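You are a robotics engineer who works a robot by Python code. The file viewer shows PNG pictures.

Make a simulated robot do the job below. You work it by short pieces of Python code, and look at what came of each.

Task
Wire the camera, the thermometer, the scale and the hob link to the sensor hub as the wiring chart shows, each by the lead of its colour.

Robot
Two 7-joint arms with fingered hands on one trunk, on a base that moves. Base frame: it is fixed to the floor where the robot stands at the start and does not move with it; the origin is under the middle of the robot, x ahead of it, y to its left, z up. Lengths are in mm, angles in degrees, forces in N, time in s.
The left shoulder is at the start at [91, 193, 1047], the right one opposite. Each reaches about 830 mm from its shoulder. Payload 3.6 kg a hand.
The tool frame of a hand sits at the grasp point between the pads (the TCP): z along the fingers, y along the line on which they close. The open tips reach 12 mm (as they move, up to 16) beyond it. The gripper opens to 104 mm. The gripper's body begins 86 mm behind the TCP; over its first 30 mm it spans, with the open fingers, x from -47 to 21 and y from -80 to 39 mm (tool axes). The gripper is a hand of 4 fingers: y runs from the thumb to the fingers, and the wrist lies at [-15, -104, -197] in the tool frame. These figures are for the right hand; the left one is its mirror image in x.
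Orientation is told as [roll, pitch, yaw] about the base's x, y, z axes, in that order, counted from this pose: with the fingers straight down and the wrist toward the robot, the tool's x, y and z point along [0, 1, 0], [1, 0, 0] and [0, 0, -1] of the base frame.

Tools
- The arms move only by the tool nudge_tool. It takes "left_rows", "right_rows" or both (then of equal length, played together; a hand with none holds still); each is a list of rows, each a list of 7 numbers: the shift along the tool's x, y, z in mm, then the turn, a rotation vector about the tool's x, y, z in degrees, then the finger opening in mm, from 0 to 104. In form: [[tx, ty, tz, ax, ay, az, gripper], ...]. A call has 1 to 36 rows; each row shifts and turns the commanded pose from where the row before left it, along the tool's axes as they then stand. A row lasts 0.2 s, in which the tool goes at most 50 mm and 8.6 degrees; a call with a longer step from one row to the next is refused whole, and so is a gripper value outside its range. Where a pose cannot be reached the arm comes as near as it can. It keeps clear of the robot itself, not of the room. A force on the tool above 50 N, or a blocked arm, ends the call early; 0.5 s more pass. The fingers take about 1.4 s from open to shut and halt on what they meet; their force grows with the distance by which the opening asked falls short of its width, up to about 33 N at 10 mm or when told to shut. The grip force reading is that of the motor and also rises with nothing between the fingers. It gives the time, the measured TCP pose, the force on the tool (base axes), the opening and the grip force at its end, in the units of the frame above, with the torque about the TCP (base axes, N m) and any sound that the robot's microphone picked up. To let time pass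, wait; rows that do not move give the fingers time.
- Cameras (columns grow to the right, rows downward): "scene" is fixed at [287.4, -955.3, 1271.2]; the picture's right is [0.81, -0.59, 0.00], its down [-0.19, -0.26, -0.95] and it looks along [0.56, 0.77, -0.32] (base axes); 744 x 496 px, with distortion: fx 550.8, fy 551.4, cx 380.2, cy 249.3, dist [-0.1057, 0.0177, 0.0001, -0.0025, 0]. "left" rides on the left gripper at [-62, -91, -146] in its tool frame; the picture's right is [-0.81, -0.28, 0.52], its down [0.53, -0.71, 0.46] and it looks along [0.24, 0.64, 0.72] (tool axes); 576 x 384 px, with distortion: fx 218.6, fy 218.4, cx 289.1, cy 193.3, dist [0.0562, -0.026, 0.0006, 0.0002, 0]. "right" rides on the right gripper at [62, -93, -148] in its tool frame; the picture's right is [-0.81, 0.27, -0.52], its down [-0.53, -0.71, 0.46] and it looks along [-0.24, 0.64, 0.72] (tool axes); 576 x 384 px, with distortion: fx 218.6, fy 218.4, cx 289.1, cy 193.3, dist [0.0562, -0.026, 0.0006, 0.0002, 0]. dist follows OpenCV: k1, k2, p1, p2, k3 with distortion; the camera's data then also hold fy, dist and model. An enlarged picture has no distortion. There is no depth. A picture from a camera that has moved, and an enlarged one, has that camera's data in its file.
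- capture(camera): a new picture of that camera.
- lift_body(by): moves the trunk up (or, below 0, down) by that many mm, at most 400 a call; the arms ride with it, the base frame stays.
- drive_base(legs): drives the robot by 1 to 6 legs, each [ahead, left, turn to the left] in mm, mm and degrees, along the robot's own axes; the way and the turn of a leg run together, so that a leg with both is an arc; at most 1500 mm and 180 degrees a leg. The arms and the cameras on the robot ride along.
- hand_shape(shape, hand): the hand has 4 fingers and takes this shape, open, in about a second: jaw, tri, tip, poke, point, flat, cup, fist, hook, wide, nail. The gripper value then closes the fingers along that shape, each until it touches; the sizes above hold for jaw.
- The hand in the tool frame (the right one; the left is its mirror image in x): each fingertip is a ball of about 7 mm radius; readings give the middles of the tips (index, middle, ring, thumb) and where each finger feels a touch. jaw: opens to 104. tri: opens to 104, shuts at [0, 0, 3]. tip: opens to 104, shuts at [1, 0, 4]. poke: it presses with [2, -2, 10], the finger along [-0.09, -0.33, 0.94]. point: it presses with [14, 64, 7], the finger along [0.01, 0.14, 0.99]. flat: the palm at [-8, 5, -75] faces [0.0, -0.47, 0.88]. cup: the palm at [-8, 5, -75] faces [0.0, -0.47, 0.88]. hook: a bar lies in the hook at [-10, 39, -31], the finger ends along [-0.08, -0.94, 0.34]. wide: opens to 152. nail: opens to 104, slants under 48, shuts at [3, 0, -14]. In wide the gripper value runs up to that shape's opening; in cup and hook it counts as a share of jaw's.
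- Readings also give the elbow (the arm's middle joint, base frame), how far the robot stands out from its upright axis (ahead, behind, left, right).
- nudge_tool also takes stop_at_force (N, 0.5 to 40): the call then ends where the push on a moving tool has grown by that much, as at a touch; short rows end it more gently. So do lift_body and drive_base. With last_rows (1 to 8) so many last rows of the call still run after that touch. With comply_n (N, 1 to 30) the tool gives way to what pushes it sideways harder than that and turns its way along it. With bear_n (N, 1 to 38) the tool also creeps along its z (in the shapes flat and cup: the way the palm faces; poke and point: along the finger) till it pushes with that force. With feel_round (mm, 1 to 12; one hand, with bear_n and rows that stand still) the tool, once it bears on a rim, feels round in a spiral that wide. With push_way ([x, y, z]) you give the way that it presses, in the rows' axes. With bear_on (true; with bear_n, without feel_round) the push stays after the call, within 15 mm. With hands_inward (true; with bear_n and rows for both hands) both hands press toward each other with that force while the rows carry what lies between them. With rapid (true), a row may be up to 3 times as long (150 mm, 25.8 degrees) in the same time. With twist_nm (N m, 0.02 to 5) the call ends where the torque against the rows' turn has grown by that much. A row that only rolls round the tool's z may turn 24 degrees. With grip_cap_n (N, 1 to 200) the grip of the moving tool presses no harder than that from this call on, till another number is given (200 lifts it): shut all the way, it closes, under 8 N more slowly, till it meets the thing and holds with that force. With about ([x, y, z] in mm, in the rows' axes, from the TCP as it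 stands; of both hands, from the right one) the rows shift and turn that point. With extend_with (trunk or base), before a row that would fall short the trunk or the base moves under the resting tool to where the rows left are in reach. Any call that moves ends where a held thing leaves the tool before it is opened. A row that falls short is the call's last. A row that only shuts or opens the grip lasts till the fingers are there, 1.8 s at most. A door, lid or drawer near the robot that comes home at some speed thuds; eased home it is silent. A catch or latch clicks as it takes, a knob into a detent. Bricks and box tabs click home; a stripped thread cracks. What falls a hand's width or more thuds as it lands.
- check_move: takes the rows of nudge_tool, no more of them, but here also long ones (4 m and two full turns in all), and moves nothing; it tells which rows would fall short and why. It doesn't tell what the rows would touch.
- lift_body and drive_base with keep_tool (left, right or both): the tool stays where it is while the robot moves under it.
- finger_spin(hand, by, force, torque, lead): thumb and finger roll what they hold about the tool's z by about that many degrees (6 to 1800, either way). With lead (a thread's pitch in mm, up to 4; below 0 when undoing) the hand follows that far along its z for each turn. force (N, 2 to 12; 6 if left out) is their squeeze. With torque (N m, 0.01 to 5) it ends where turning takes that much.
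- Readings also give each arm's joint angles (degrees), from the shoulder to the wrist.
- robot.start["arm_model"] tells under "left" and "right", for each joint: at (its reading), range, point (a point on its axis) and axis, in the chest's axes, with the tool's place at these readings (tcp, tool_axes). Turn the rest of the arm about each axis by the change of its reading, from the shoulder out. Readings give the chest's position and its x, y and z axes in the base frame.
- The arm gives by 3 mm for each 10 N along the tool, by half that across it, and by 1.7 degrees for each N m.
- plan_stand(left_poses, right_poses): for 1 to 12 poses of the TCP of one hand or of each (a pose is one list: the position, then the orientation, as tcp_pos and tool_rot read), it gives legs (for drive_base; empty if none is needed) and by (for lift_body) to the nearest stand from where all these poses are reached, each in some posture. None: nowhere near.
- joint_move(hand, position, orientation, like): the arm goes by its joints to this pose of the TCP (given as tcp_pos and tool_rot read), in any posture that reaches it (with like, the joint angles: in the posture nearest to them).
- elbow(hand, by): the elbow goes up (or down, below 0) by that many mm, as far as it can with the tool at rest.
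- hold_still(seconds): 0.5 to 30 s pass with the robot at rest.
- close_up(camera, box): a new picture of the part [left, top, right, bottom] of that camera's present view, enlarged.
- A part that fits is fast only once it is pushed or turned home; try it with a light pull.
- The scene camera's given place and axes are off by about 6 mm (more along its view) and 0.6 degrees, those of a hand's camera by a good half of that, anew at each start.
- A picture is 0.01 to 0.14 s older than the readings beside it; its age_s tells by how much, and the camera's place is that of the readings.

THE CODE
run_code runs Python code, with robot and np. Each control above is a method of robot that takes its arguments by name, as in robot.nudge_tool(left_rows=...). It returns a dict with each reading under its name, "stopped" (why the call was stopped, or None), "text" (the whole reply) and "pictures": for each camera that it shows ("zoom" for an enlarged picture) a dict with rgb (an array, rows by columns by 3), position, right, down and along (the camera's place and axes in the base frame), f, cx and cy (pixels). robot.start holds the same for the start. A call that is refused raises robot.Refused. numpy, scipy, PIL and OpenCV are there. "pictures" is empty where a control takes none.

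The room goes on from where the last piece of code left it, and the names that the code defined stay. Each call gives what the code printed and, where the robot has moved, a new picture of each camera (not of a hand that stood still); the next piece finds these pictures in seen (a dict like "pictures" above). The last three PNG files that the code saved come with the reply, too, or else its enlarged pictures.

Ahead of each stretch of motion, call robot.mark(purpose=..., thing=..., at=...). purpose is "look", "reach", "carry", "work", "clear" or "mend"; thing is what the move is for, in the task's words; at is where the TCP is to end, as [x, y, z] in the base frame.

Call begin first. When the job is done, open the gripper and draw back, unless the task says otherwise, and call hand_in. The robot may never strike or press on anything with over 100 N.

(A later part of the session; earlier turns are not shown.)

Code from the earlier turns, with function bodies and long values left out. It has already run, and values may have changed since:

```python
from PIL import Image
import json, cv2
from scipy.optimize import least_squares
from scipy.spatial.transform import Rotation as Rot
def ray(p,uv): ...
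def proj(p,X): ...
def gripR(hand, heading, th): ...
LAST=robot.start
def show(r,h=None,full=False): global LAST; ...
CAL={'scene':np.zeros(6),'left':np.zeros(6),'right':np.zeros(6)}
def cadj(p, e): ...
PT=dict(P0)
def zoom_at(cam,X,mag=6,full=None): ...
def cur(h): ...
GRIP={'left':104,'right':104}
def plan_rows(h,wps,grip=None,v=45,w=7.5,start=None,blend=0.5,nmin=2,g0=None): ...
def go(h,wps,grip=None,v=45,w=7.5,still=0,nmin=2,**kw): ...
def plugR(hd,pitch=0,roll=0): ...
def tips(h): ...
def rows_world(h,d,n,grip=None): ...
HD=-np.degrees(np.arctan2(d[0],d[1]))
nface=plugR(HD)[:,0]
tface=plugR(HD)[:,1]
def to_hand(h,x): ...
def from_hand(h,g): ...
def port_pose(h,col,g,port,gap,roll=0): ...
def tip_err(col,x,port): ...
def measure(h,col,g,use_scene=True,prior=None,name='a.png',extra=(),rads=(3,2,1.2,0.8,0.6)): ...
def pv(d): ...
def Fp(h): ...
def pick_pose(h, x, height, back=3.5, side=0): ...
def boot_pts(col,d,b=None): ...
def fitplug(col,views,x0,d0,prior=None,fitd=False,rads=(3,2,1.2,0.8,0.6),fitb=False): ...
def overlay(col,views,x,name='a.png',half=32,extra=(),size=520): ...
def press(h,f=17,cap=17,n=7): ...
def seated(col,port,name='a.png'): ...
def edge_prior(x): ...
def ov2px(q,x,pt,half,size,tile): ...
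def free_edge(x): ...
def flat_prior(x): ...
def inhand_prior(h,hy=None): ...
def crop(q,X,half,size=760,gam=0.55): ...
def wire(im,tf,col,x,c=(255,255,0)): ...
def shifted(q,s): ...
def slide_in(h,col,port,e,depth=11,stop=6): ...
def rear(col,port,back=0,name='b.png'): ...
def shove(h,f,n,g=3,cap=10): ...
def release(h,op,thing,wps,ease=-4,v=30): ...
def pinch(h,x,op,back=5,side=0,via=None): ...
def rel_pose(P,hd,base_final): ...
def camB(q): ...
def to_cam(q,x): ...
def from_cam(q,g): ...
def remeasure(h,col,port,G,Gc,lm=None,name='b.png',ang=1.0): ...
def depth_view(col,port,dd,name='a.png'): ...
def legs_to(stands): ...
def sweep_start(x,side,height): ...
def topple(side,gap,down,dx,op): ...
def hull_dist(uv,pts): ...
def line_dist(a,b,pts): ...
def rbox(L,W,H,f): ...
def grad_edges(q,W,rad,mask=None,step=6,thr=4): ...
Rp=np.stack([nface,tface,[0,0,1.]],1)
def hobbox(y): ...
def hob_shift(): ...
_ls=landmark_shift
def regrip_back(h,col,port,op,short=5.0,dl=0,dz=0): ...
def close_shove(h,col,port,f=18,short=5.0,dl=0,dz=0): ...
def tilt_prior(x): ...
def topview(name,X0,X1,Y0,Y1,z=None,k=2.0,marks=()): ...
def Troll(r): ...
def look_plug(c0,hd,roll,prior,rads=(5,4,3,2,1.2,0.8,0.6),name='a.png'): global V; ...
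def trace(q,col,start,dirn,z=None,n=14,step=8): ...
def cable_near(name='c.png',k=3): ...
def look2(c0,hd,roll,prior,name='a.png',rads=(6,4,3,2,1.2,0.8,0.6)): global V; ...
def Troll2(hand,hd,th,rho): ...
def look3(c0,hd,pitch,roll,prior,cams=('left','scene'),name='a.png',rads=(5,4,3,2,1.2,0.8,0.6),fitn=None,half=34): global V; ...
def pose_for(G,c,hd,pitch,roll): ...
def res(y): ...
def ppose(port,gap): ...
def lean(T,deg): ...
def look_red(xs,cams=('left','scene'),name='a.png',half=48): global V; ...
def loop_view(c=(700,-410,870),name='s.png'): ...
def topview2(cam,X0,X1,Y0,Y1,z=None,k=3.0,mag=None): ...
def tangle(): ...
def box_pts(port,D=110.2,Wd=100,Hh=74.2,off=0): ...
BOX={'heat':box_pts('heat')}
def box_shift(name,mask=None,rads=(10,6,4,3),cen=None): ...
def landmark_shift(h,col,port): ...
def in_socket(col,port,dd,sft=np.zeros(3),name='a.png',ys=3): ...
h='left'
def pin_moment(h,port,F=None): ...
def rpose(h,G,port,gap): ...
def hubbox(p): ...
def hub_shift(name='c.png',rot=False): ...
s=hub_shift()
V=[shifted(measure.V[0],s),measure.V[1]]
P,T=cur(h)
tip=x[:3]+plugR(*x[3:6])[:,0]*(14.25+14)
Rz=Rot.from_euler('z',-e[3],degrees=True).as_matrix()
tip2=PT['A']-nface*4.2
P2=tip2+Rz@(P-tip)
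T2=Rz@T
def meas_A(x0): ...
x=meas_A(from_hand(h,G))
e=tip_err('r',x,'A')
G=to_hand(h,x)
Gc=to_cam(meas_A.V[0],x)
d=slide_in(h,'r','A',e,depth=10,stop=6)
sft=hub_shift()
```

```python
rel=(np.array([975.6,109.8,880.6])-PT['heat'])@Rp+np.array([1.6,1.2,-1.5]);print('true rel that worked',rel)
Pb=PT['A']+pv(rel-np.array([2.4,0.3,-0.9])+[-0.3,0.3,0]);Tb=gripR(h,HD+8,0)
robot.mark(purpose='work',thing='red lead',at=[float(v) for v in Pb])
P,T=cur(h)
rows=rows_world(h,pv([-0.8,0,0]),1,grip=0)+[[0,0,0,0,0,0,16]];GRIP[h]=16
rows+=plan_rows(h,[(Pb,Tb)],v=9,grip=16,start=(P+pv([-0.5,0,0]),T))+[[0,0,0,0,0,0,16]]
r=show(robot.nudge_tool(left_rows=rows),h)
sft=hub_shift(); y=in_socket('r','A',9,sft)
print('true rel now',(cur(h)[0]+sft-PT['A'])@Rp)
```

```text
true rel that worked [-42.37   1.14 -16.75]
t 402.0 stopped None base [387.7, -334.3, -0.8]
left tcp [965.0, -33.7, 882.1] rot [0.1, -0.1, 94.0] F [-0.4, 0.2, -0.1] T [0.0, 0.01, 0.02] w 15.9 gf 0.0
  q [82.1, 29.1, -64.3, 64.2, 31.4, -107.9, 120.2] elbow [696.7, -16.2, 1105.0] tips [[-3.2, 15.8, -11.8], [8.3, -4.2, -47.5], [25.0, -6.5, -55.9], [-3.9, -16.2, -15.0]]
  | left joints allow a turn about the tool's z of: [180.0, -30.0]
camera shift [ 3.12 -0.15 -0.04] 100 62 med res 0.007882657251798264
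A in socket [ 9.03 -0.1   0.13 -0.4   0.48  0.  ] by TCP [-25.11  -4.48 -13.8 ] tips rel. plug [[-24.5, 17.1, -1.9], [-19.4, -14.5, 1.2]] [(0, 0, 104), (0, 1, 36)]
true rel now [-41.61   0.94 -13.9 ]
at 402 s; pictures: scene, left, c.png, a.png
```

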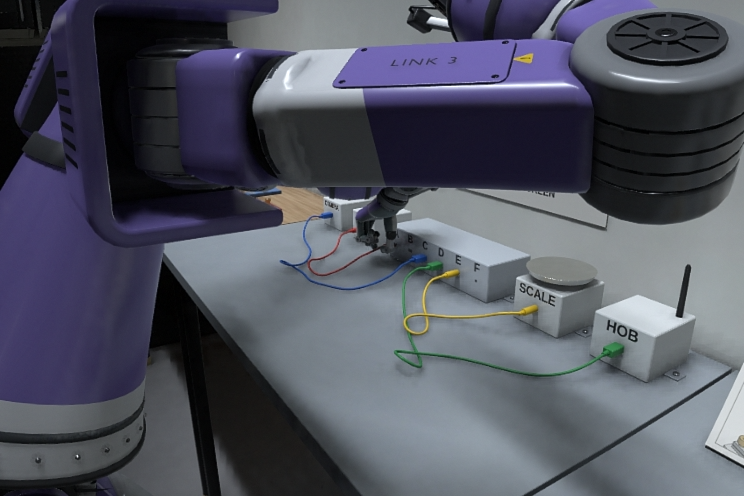

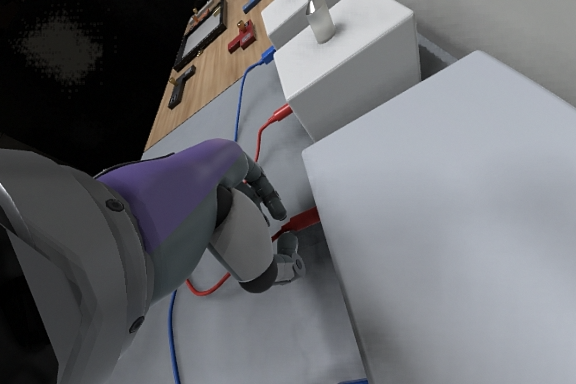

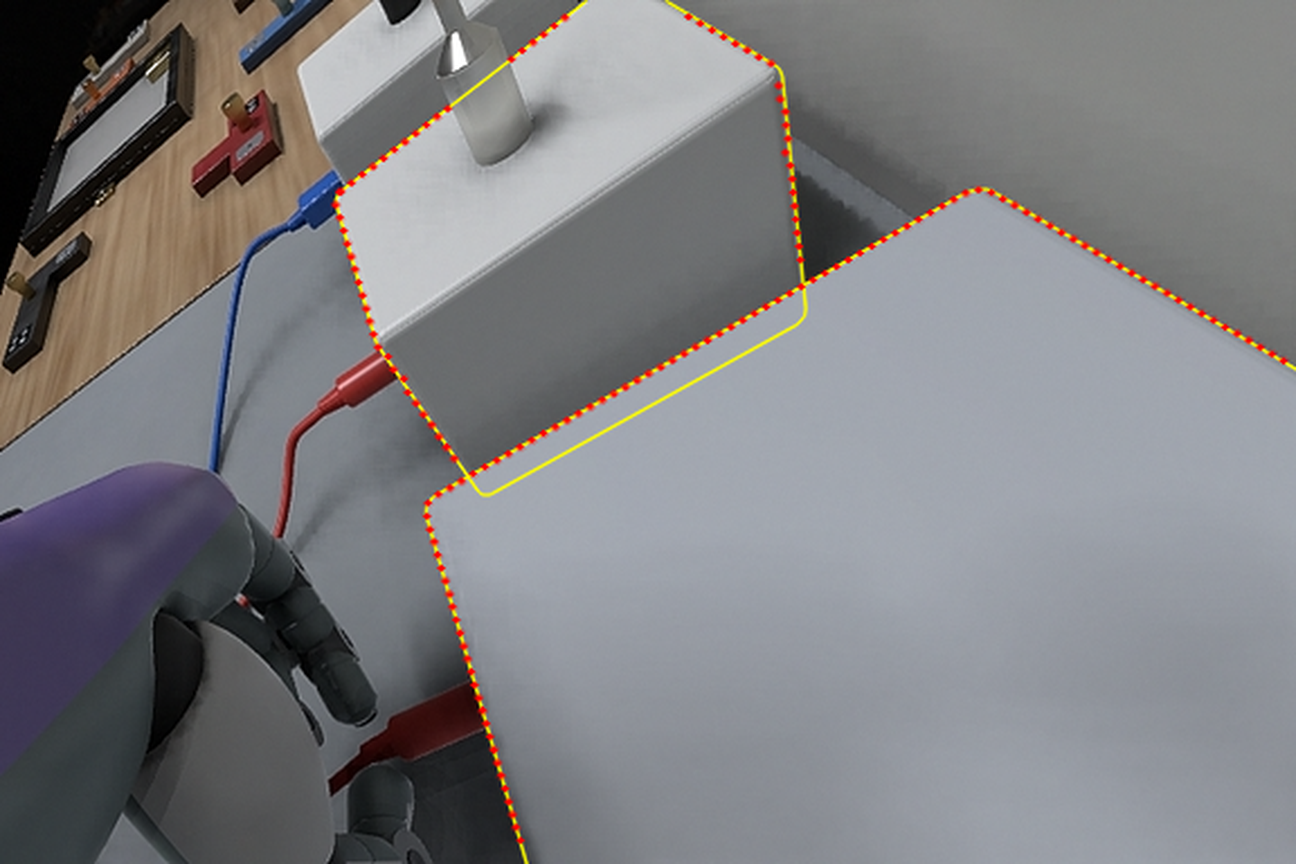

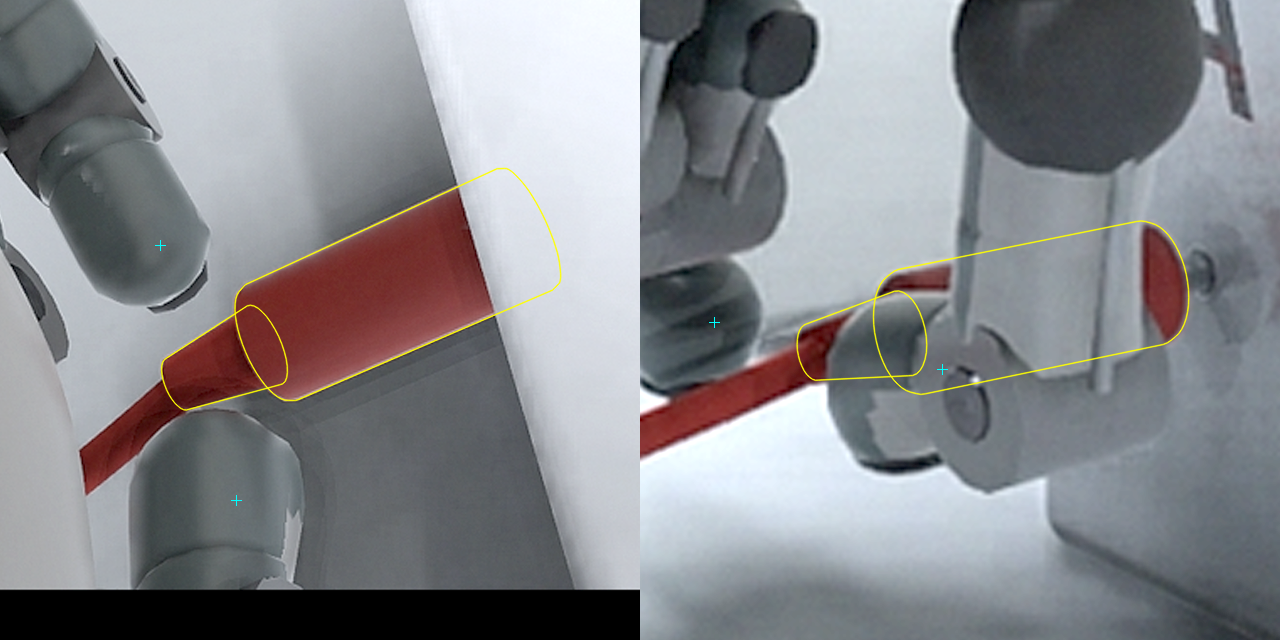

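```python
robot.mark(purpose='work',thing='red lead',at=[float(v) for v in cur(h)[0]+nface*9])
GRIP[h]=0
r=show(robot.nudge_tool(left_rows=[[0,0,0,0,0,0,0]],grip_cap_n=14),h)
print('F',Fp(h))
if LAST['left_width']<5 and np.abs(np.array(LAST['left_wrist_force'])[1:]).max()<3:
    ok=press(h,f=20,cap=16,n=9);print(ok);pin_moment(h,'A')
else: ok=False;print('not pushed')
sft=hub_shift(); y=in_socket('r','A',14 if ok else 9.5,sft)
```

```text
t 403.5 stopped None base [387.7, -334.3, -0.8]
left tcp [965.2, -34.0, 882.0] rot [0.1, -0.1, 94.0] F [-0.4, 0.1, -0.8] T [0.0, -0.03, 0.01] w 1.7 gf 13.7
  q [82.1, 29.1, -64.3, 64.1, 31.4, -107.9, 120.1] elbow [697.2, -17.1, 1105.4] tips [[-5.5, 5.3, -14.5], [9.8, -3.6, -53.3], [25.1, -6.8, -60.7], [-1.7, -11.0, -15.4]]
  | left_mean force: [-0.37, -0.04, 0.17]
  | left_touch: [[-4.8, 1.4, -14.8], -, -, [-3.5, -4.7, -14.7]]
  | right_mean force: [0.33, 0.21, -0.04]
  | left joints allow a turn about the tool's z of: [180.0, -30.0]
F [-0.37 -0.07  0.17]
t 405.7 stopped None base [387.7, -334.3, -0.8]
left tcp [975.4, -33.8, 881.2] rot [0.2, 0.0, 94.4] F [-15.3, 1.0, 0.3] T [0.01, -0.21, 0.0] w 0.4 gf 16.3
  q [83.5, 26.4, -64.6, 58.2, 30.6, -105.8, 118.3] elbow [703.2, -26.6, 1107.8] tips [[-4.1, 5.5, -14.2], [9.2, -2.4, -59.0], [25.1, -4.5, -65.3], [0.5, -9.7, -15.6]]
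  | left_mean force: [-10.62, 0.64, 0.02]
  | left_touch: [[-4.7, 2.1, -14.0], -, -, [-0.9, -5.1, -16.0]]
  | right_mean force: [-0.13, 0.01, -0.15]
  | left joints allow a turn about the tool's z of: [170.0, -20.0]
  | heard: snap
went 10.162379030912659 F [-10.64  -0.09   0.02]
True
F(n,t,z) [-15.3  -0.    0.3] moment about pin [24. 29. 28.]
camera shift [2.44 0.51 0.84] 96 61 med res 0.019196827719653697
A in socket [14.61  0.13  0.03 -1.95  0.16  0.  ] by TCP [-20.37  -3.61 -14.79] tips rel. plug [[-17.4, 6.7, -0.5], [-19.8, -9.0, 0.9]] [(0, 0, 64), (0, 1, 19)]
at 406 s; pictures: scene, left, c.png, a.png
```

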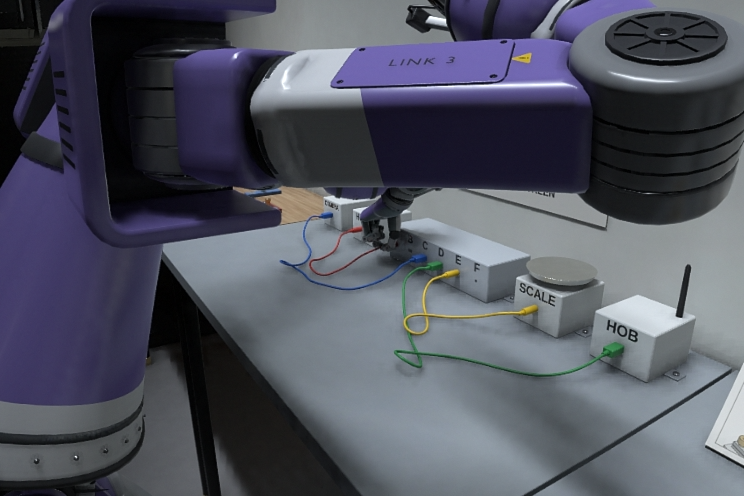

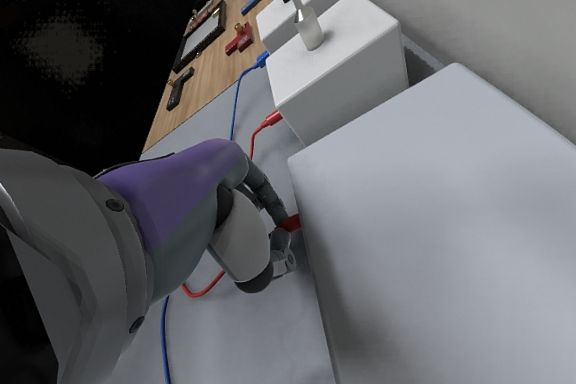

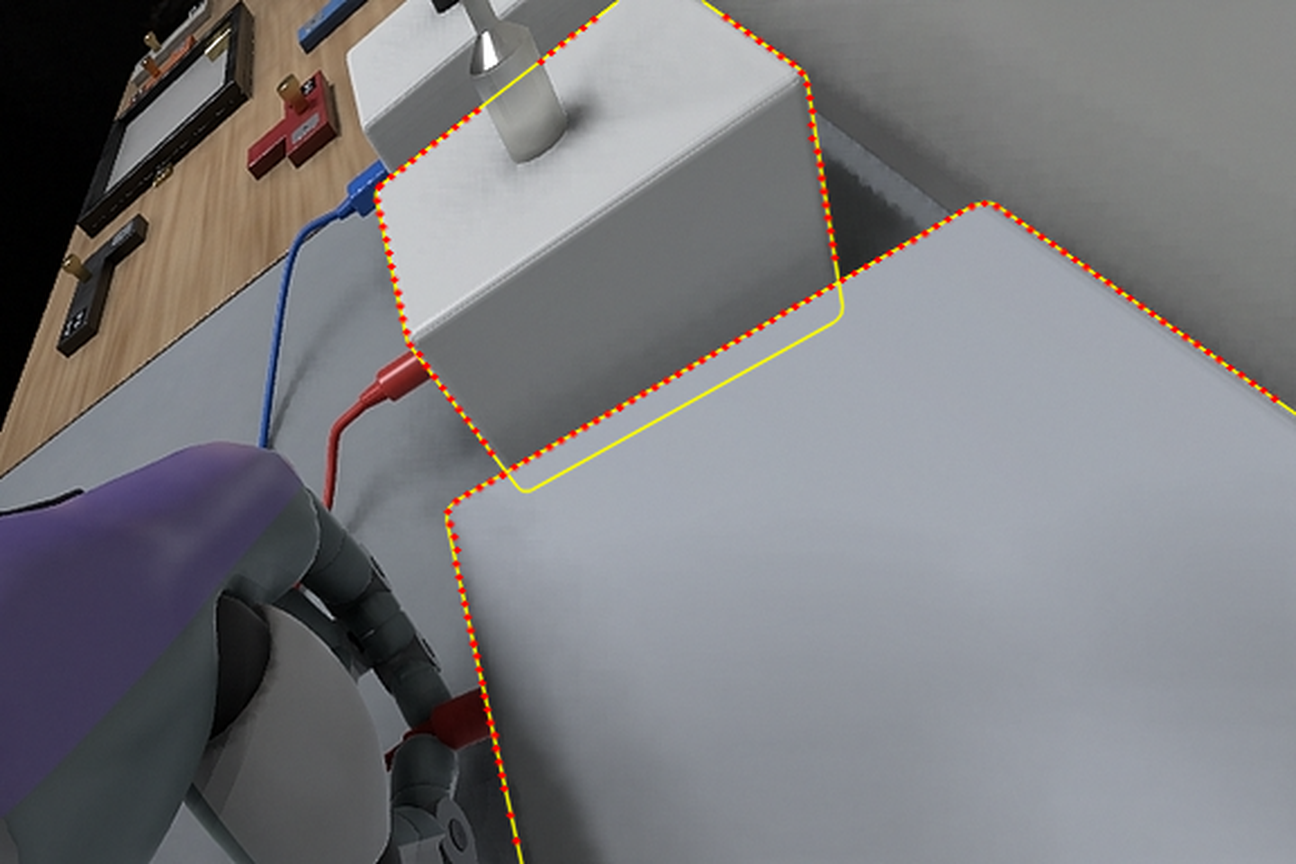

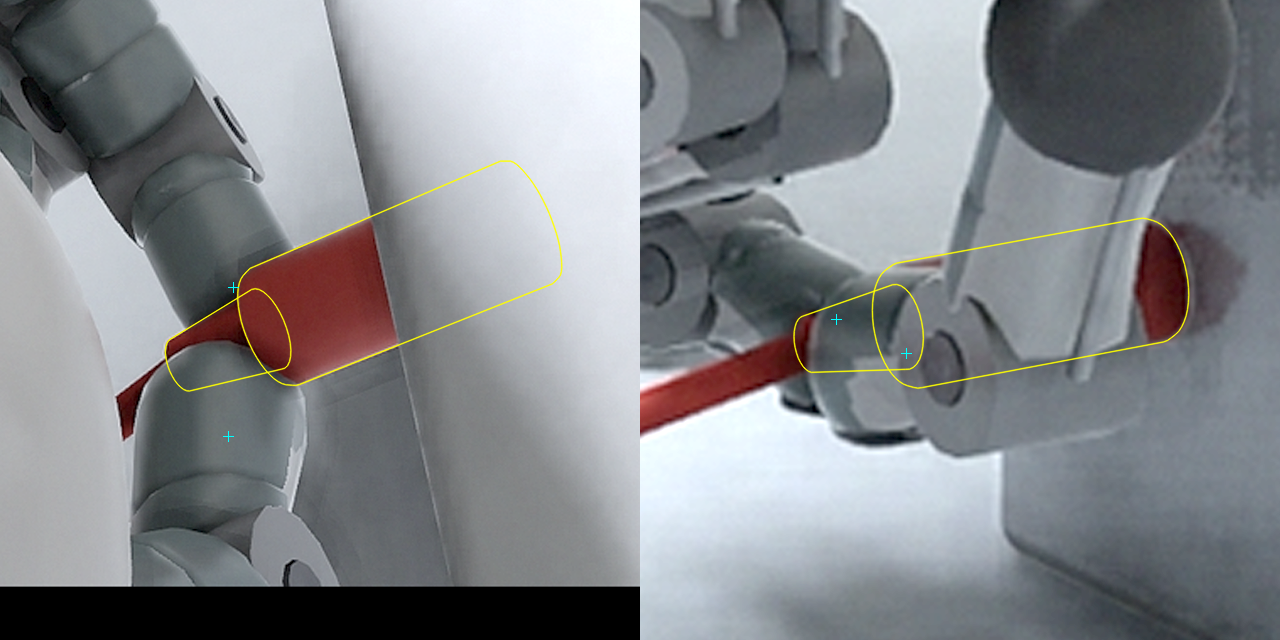

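```python
P,T=cur(h);Pe=np.array([850,-20,1040.]);Te=gripR(h,-35,0)
robot.mark(purpose='clear',thing='red lead',at=[float(v) for v in Pe])
P1=P+pv([-1,0,0])
rows=rows_world(h,pv([-6.4,0,0]),1)+[[0,0,0,0,0,0,20]];GRIP[h]=20
r2=plan_rows(h,[(P1+pv([-5,0,26]),T),(P1+pv([-40,0,80]),gripR(h,-8,0)),(Pe,Te)],start=(P1,T),v=30,grip=20)
for i,rw in enumerate(r2):
    if i>=2: rw[6]=70
rows+=r2;GRIP[h]=70
print(robot.check_move(left_rows=rows)['text'])
r=show(robot.nudge_tool(left_rows=rows),h)
ims=[]
for col,port in [('b','cam'),('r','heat'),('y','scale'),('g','hob'),('b','C'),('r','A'),('y','E'),('g','D')]:
    seated(col,port,'t.png');ims.append(np.array(Image.open('t.png').convert('RGB').resize((400,400),Image.LANCZOS)))
Image.fromarray(np.concatenate([np.concatenate(ims[:4],1),np.concatenate(ims[4:],1)],0)).save('a.png')
import os;os.remove('t.png')
```

```text
every row is in reach
left fingertips at the last pose, as now bent (base frame): [[855.0, -19.0, 1054.0], [840.0, -17.0, 1099.0], [826.0, -9.0, 1104.0], [842.0, -28.0, 1056.0]]
t 408.9 stopped None base [387.8, -334.3, -0.8]
left tcp [848.0, -21.0, 1040.3] rot [-0.2, -0.3, 54.6] F [0.1, 0.7, -1.0] T [-0.02, -0.05, -0.03] w 70.1 gf 0.0
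  q [95.5, 65.0, -70.7, 123.1, 50.4, -109.1, 103.4] elbow [595.6, 127.6, 1202.2] tips [[-0.6, 42.0, 2.5], [9.2, -3.9, -47.4], [24.1, -7.0, -55.0], [-0.1, -42.8, 1.8]]
  | left joints allow a turn about the tool's z of: [260.0, -70.0]
cam depth etc [ 8.83  0.01  0.22  0.02  0.7  -0.65] of 9
heat depth etc [14.3  -0.03  0.19 -0.05  0.05  0.  ] of 14
scale depth etc [14.72  0.07  0.14  0.14 -0.22  0.  ] of 14
hob depth etc [13.34 -0.21  0.57 -0.44  0.59 -0.17] of 14
C depth etc [ 8.92 -0.04  0.13 -0.1   0.52 -0.24] of 9
A depth etc [14.24 -0.01  0.02 -0.02 -0.68  0.  ] of 14
E depth etc [14.41 -0.06  0.12 -0.13  0.12  0.  ] of 14
D depth etc [13.83 -0.09  0.34 -0.18  1.17 -0.23] of 14
at 409 s; pictures: scene, left, a.png
```

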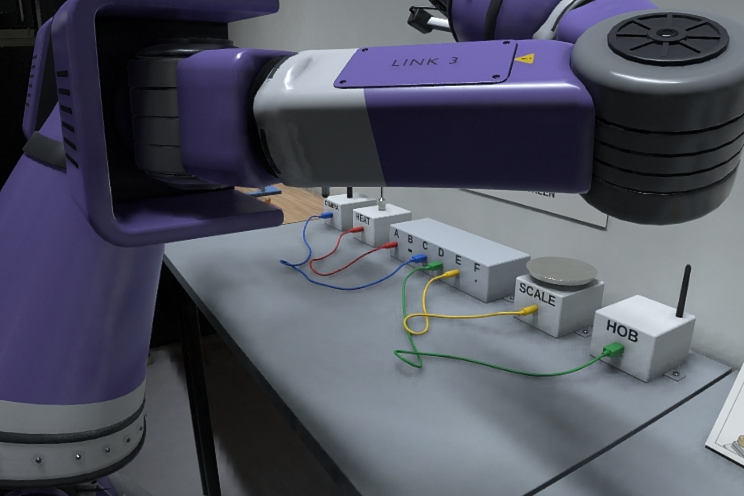

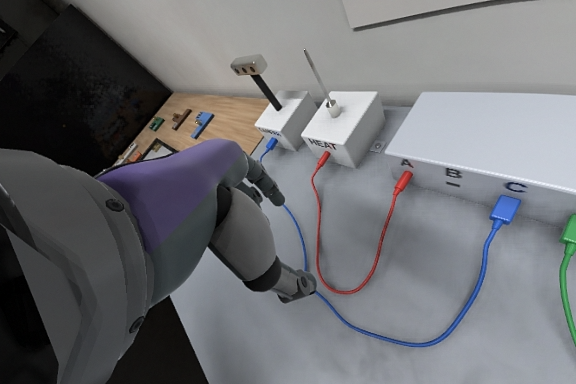

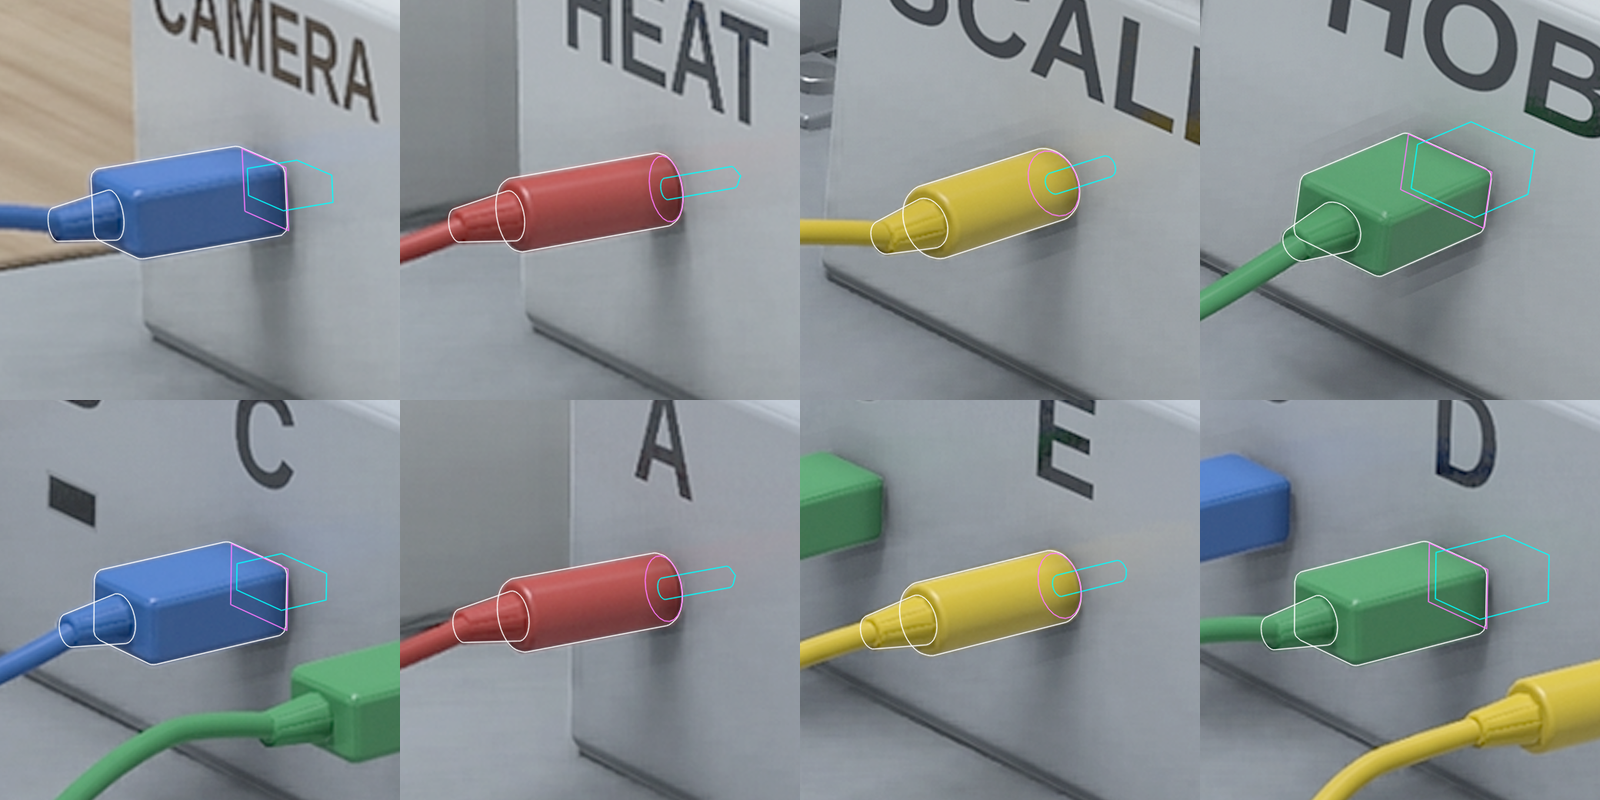

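```python
ims=[]
for cam,port in [('right','hob'),('right','scale'),('right','D'),('left','C'),('left','A'),('left','cam')]:
    qz=cadj(zoom_at(cam,PT[port]-nface*12,6),CAL[cam]);a,tf=crop(qz,PT[port]-nface*12,45,500,0.8);ims.append(a)
Image.fromarray(np.concatenate([np.concatenate(ims[:3],1),np.concatenate(ims[3:],1)],0)).save('a.png')
s0=robot.start['pictures']['scene']['rgb'];s1=robot.capture(camera='scene')['pictures']['scene']['rgb']
Image.fromarray(np.concatenate([s0,s1],1)).save('b.png')
```

```text
at 409 s; pictures: a.png, b.png
```

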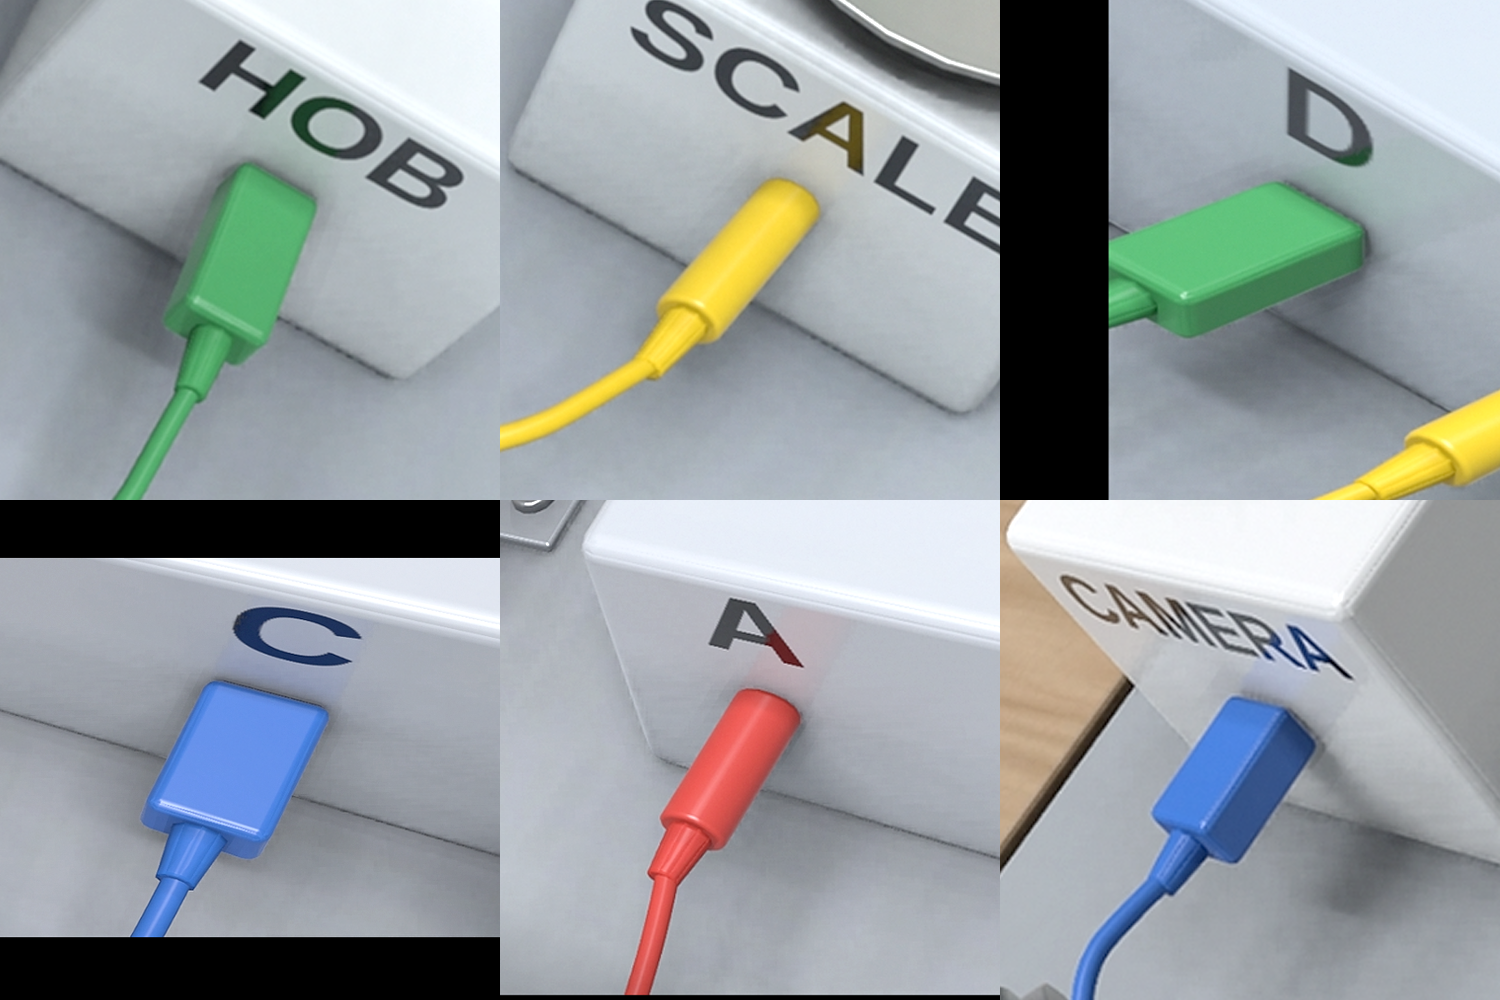

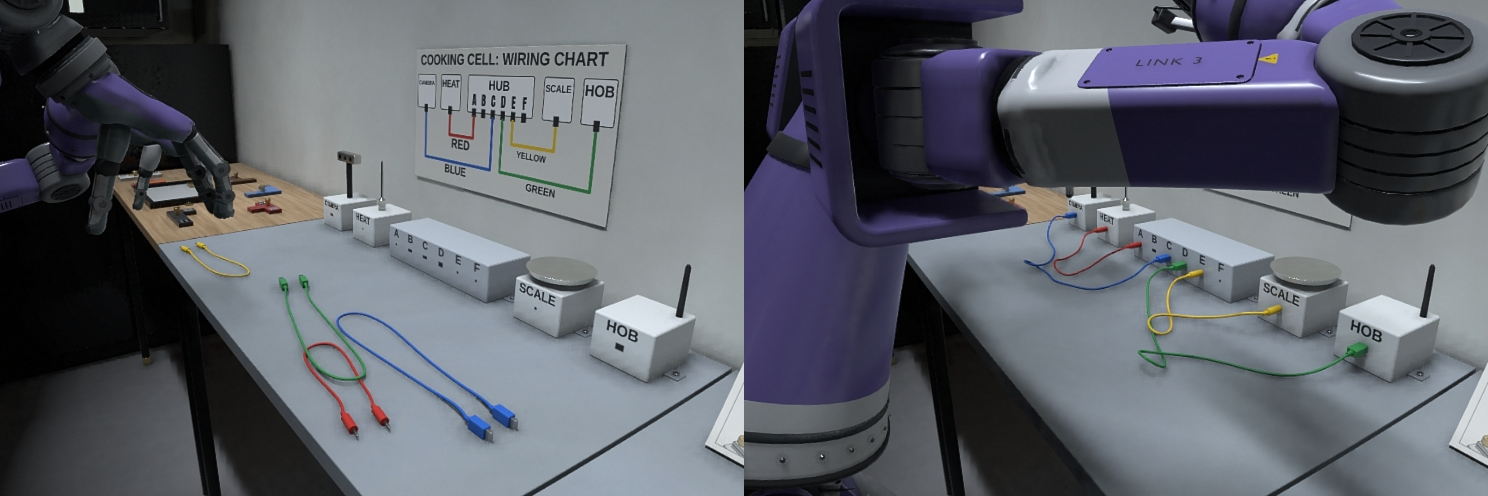

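Request:
hand_in()

```text
Handed in.
```

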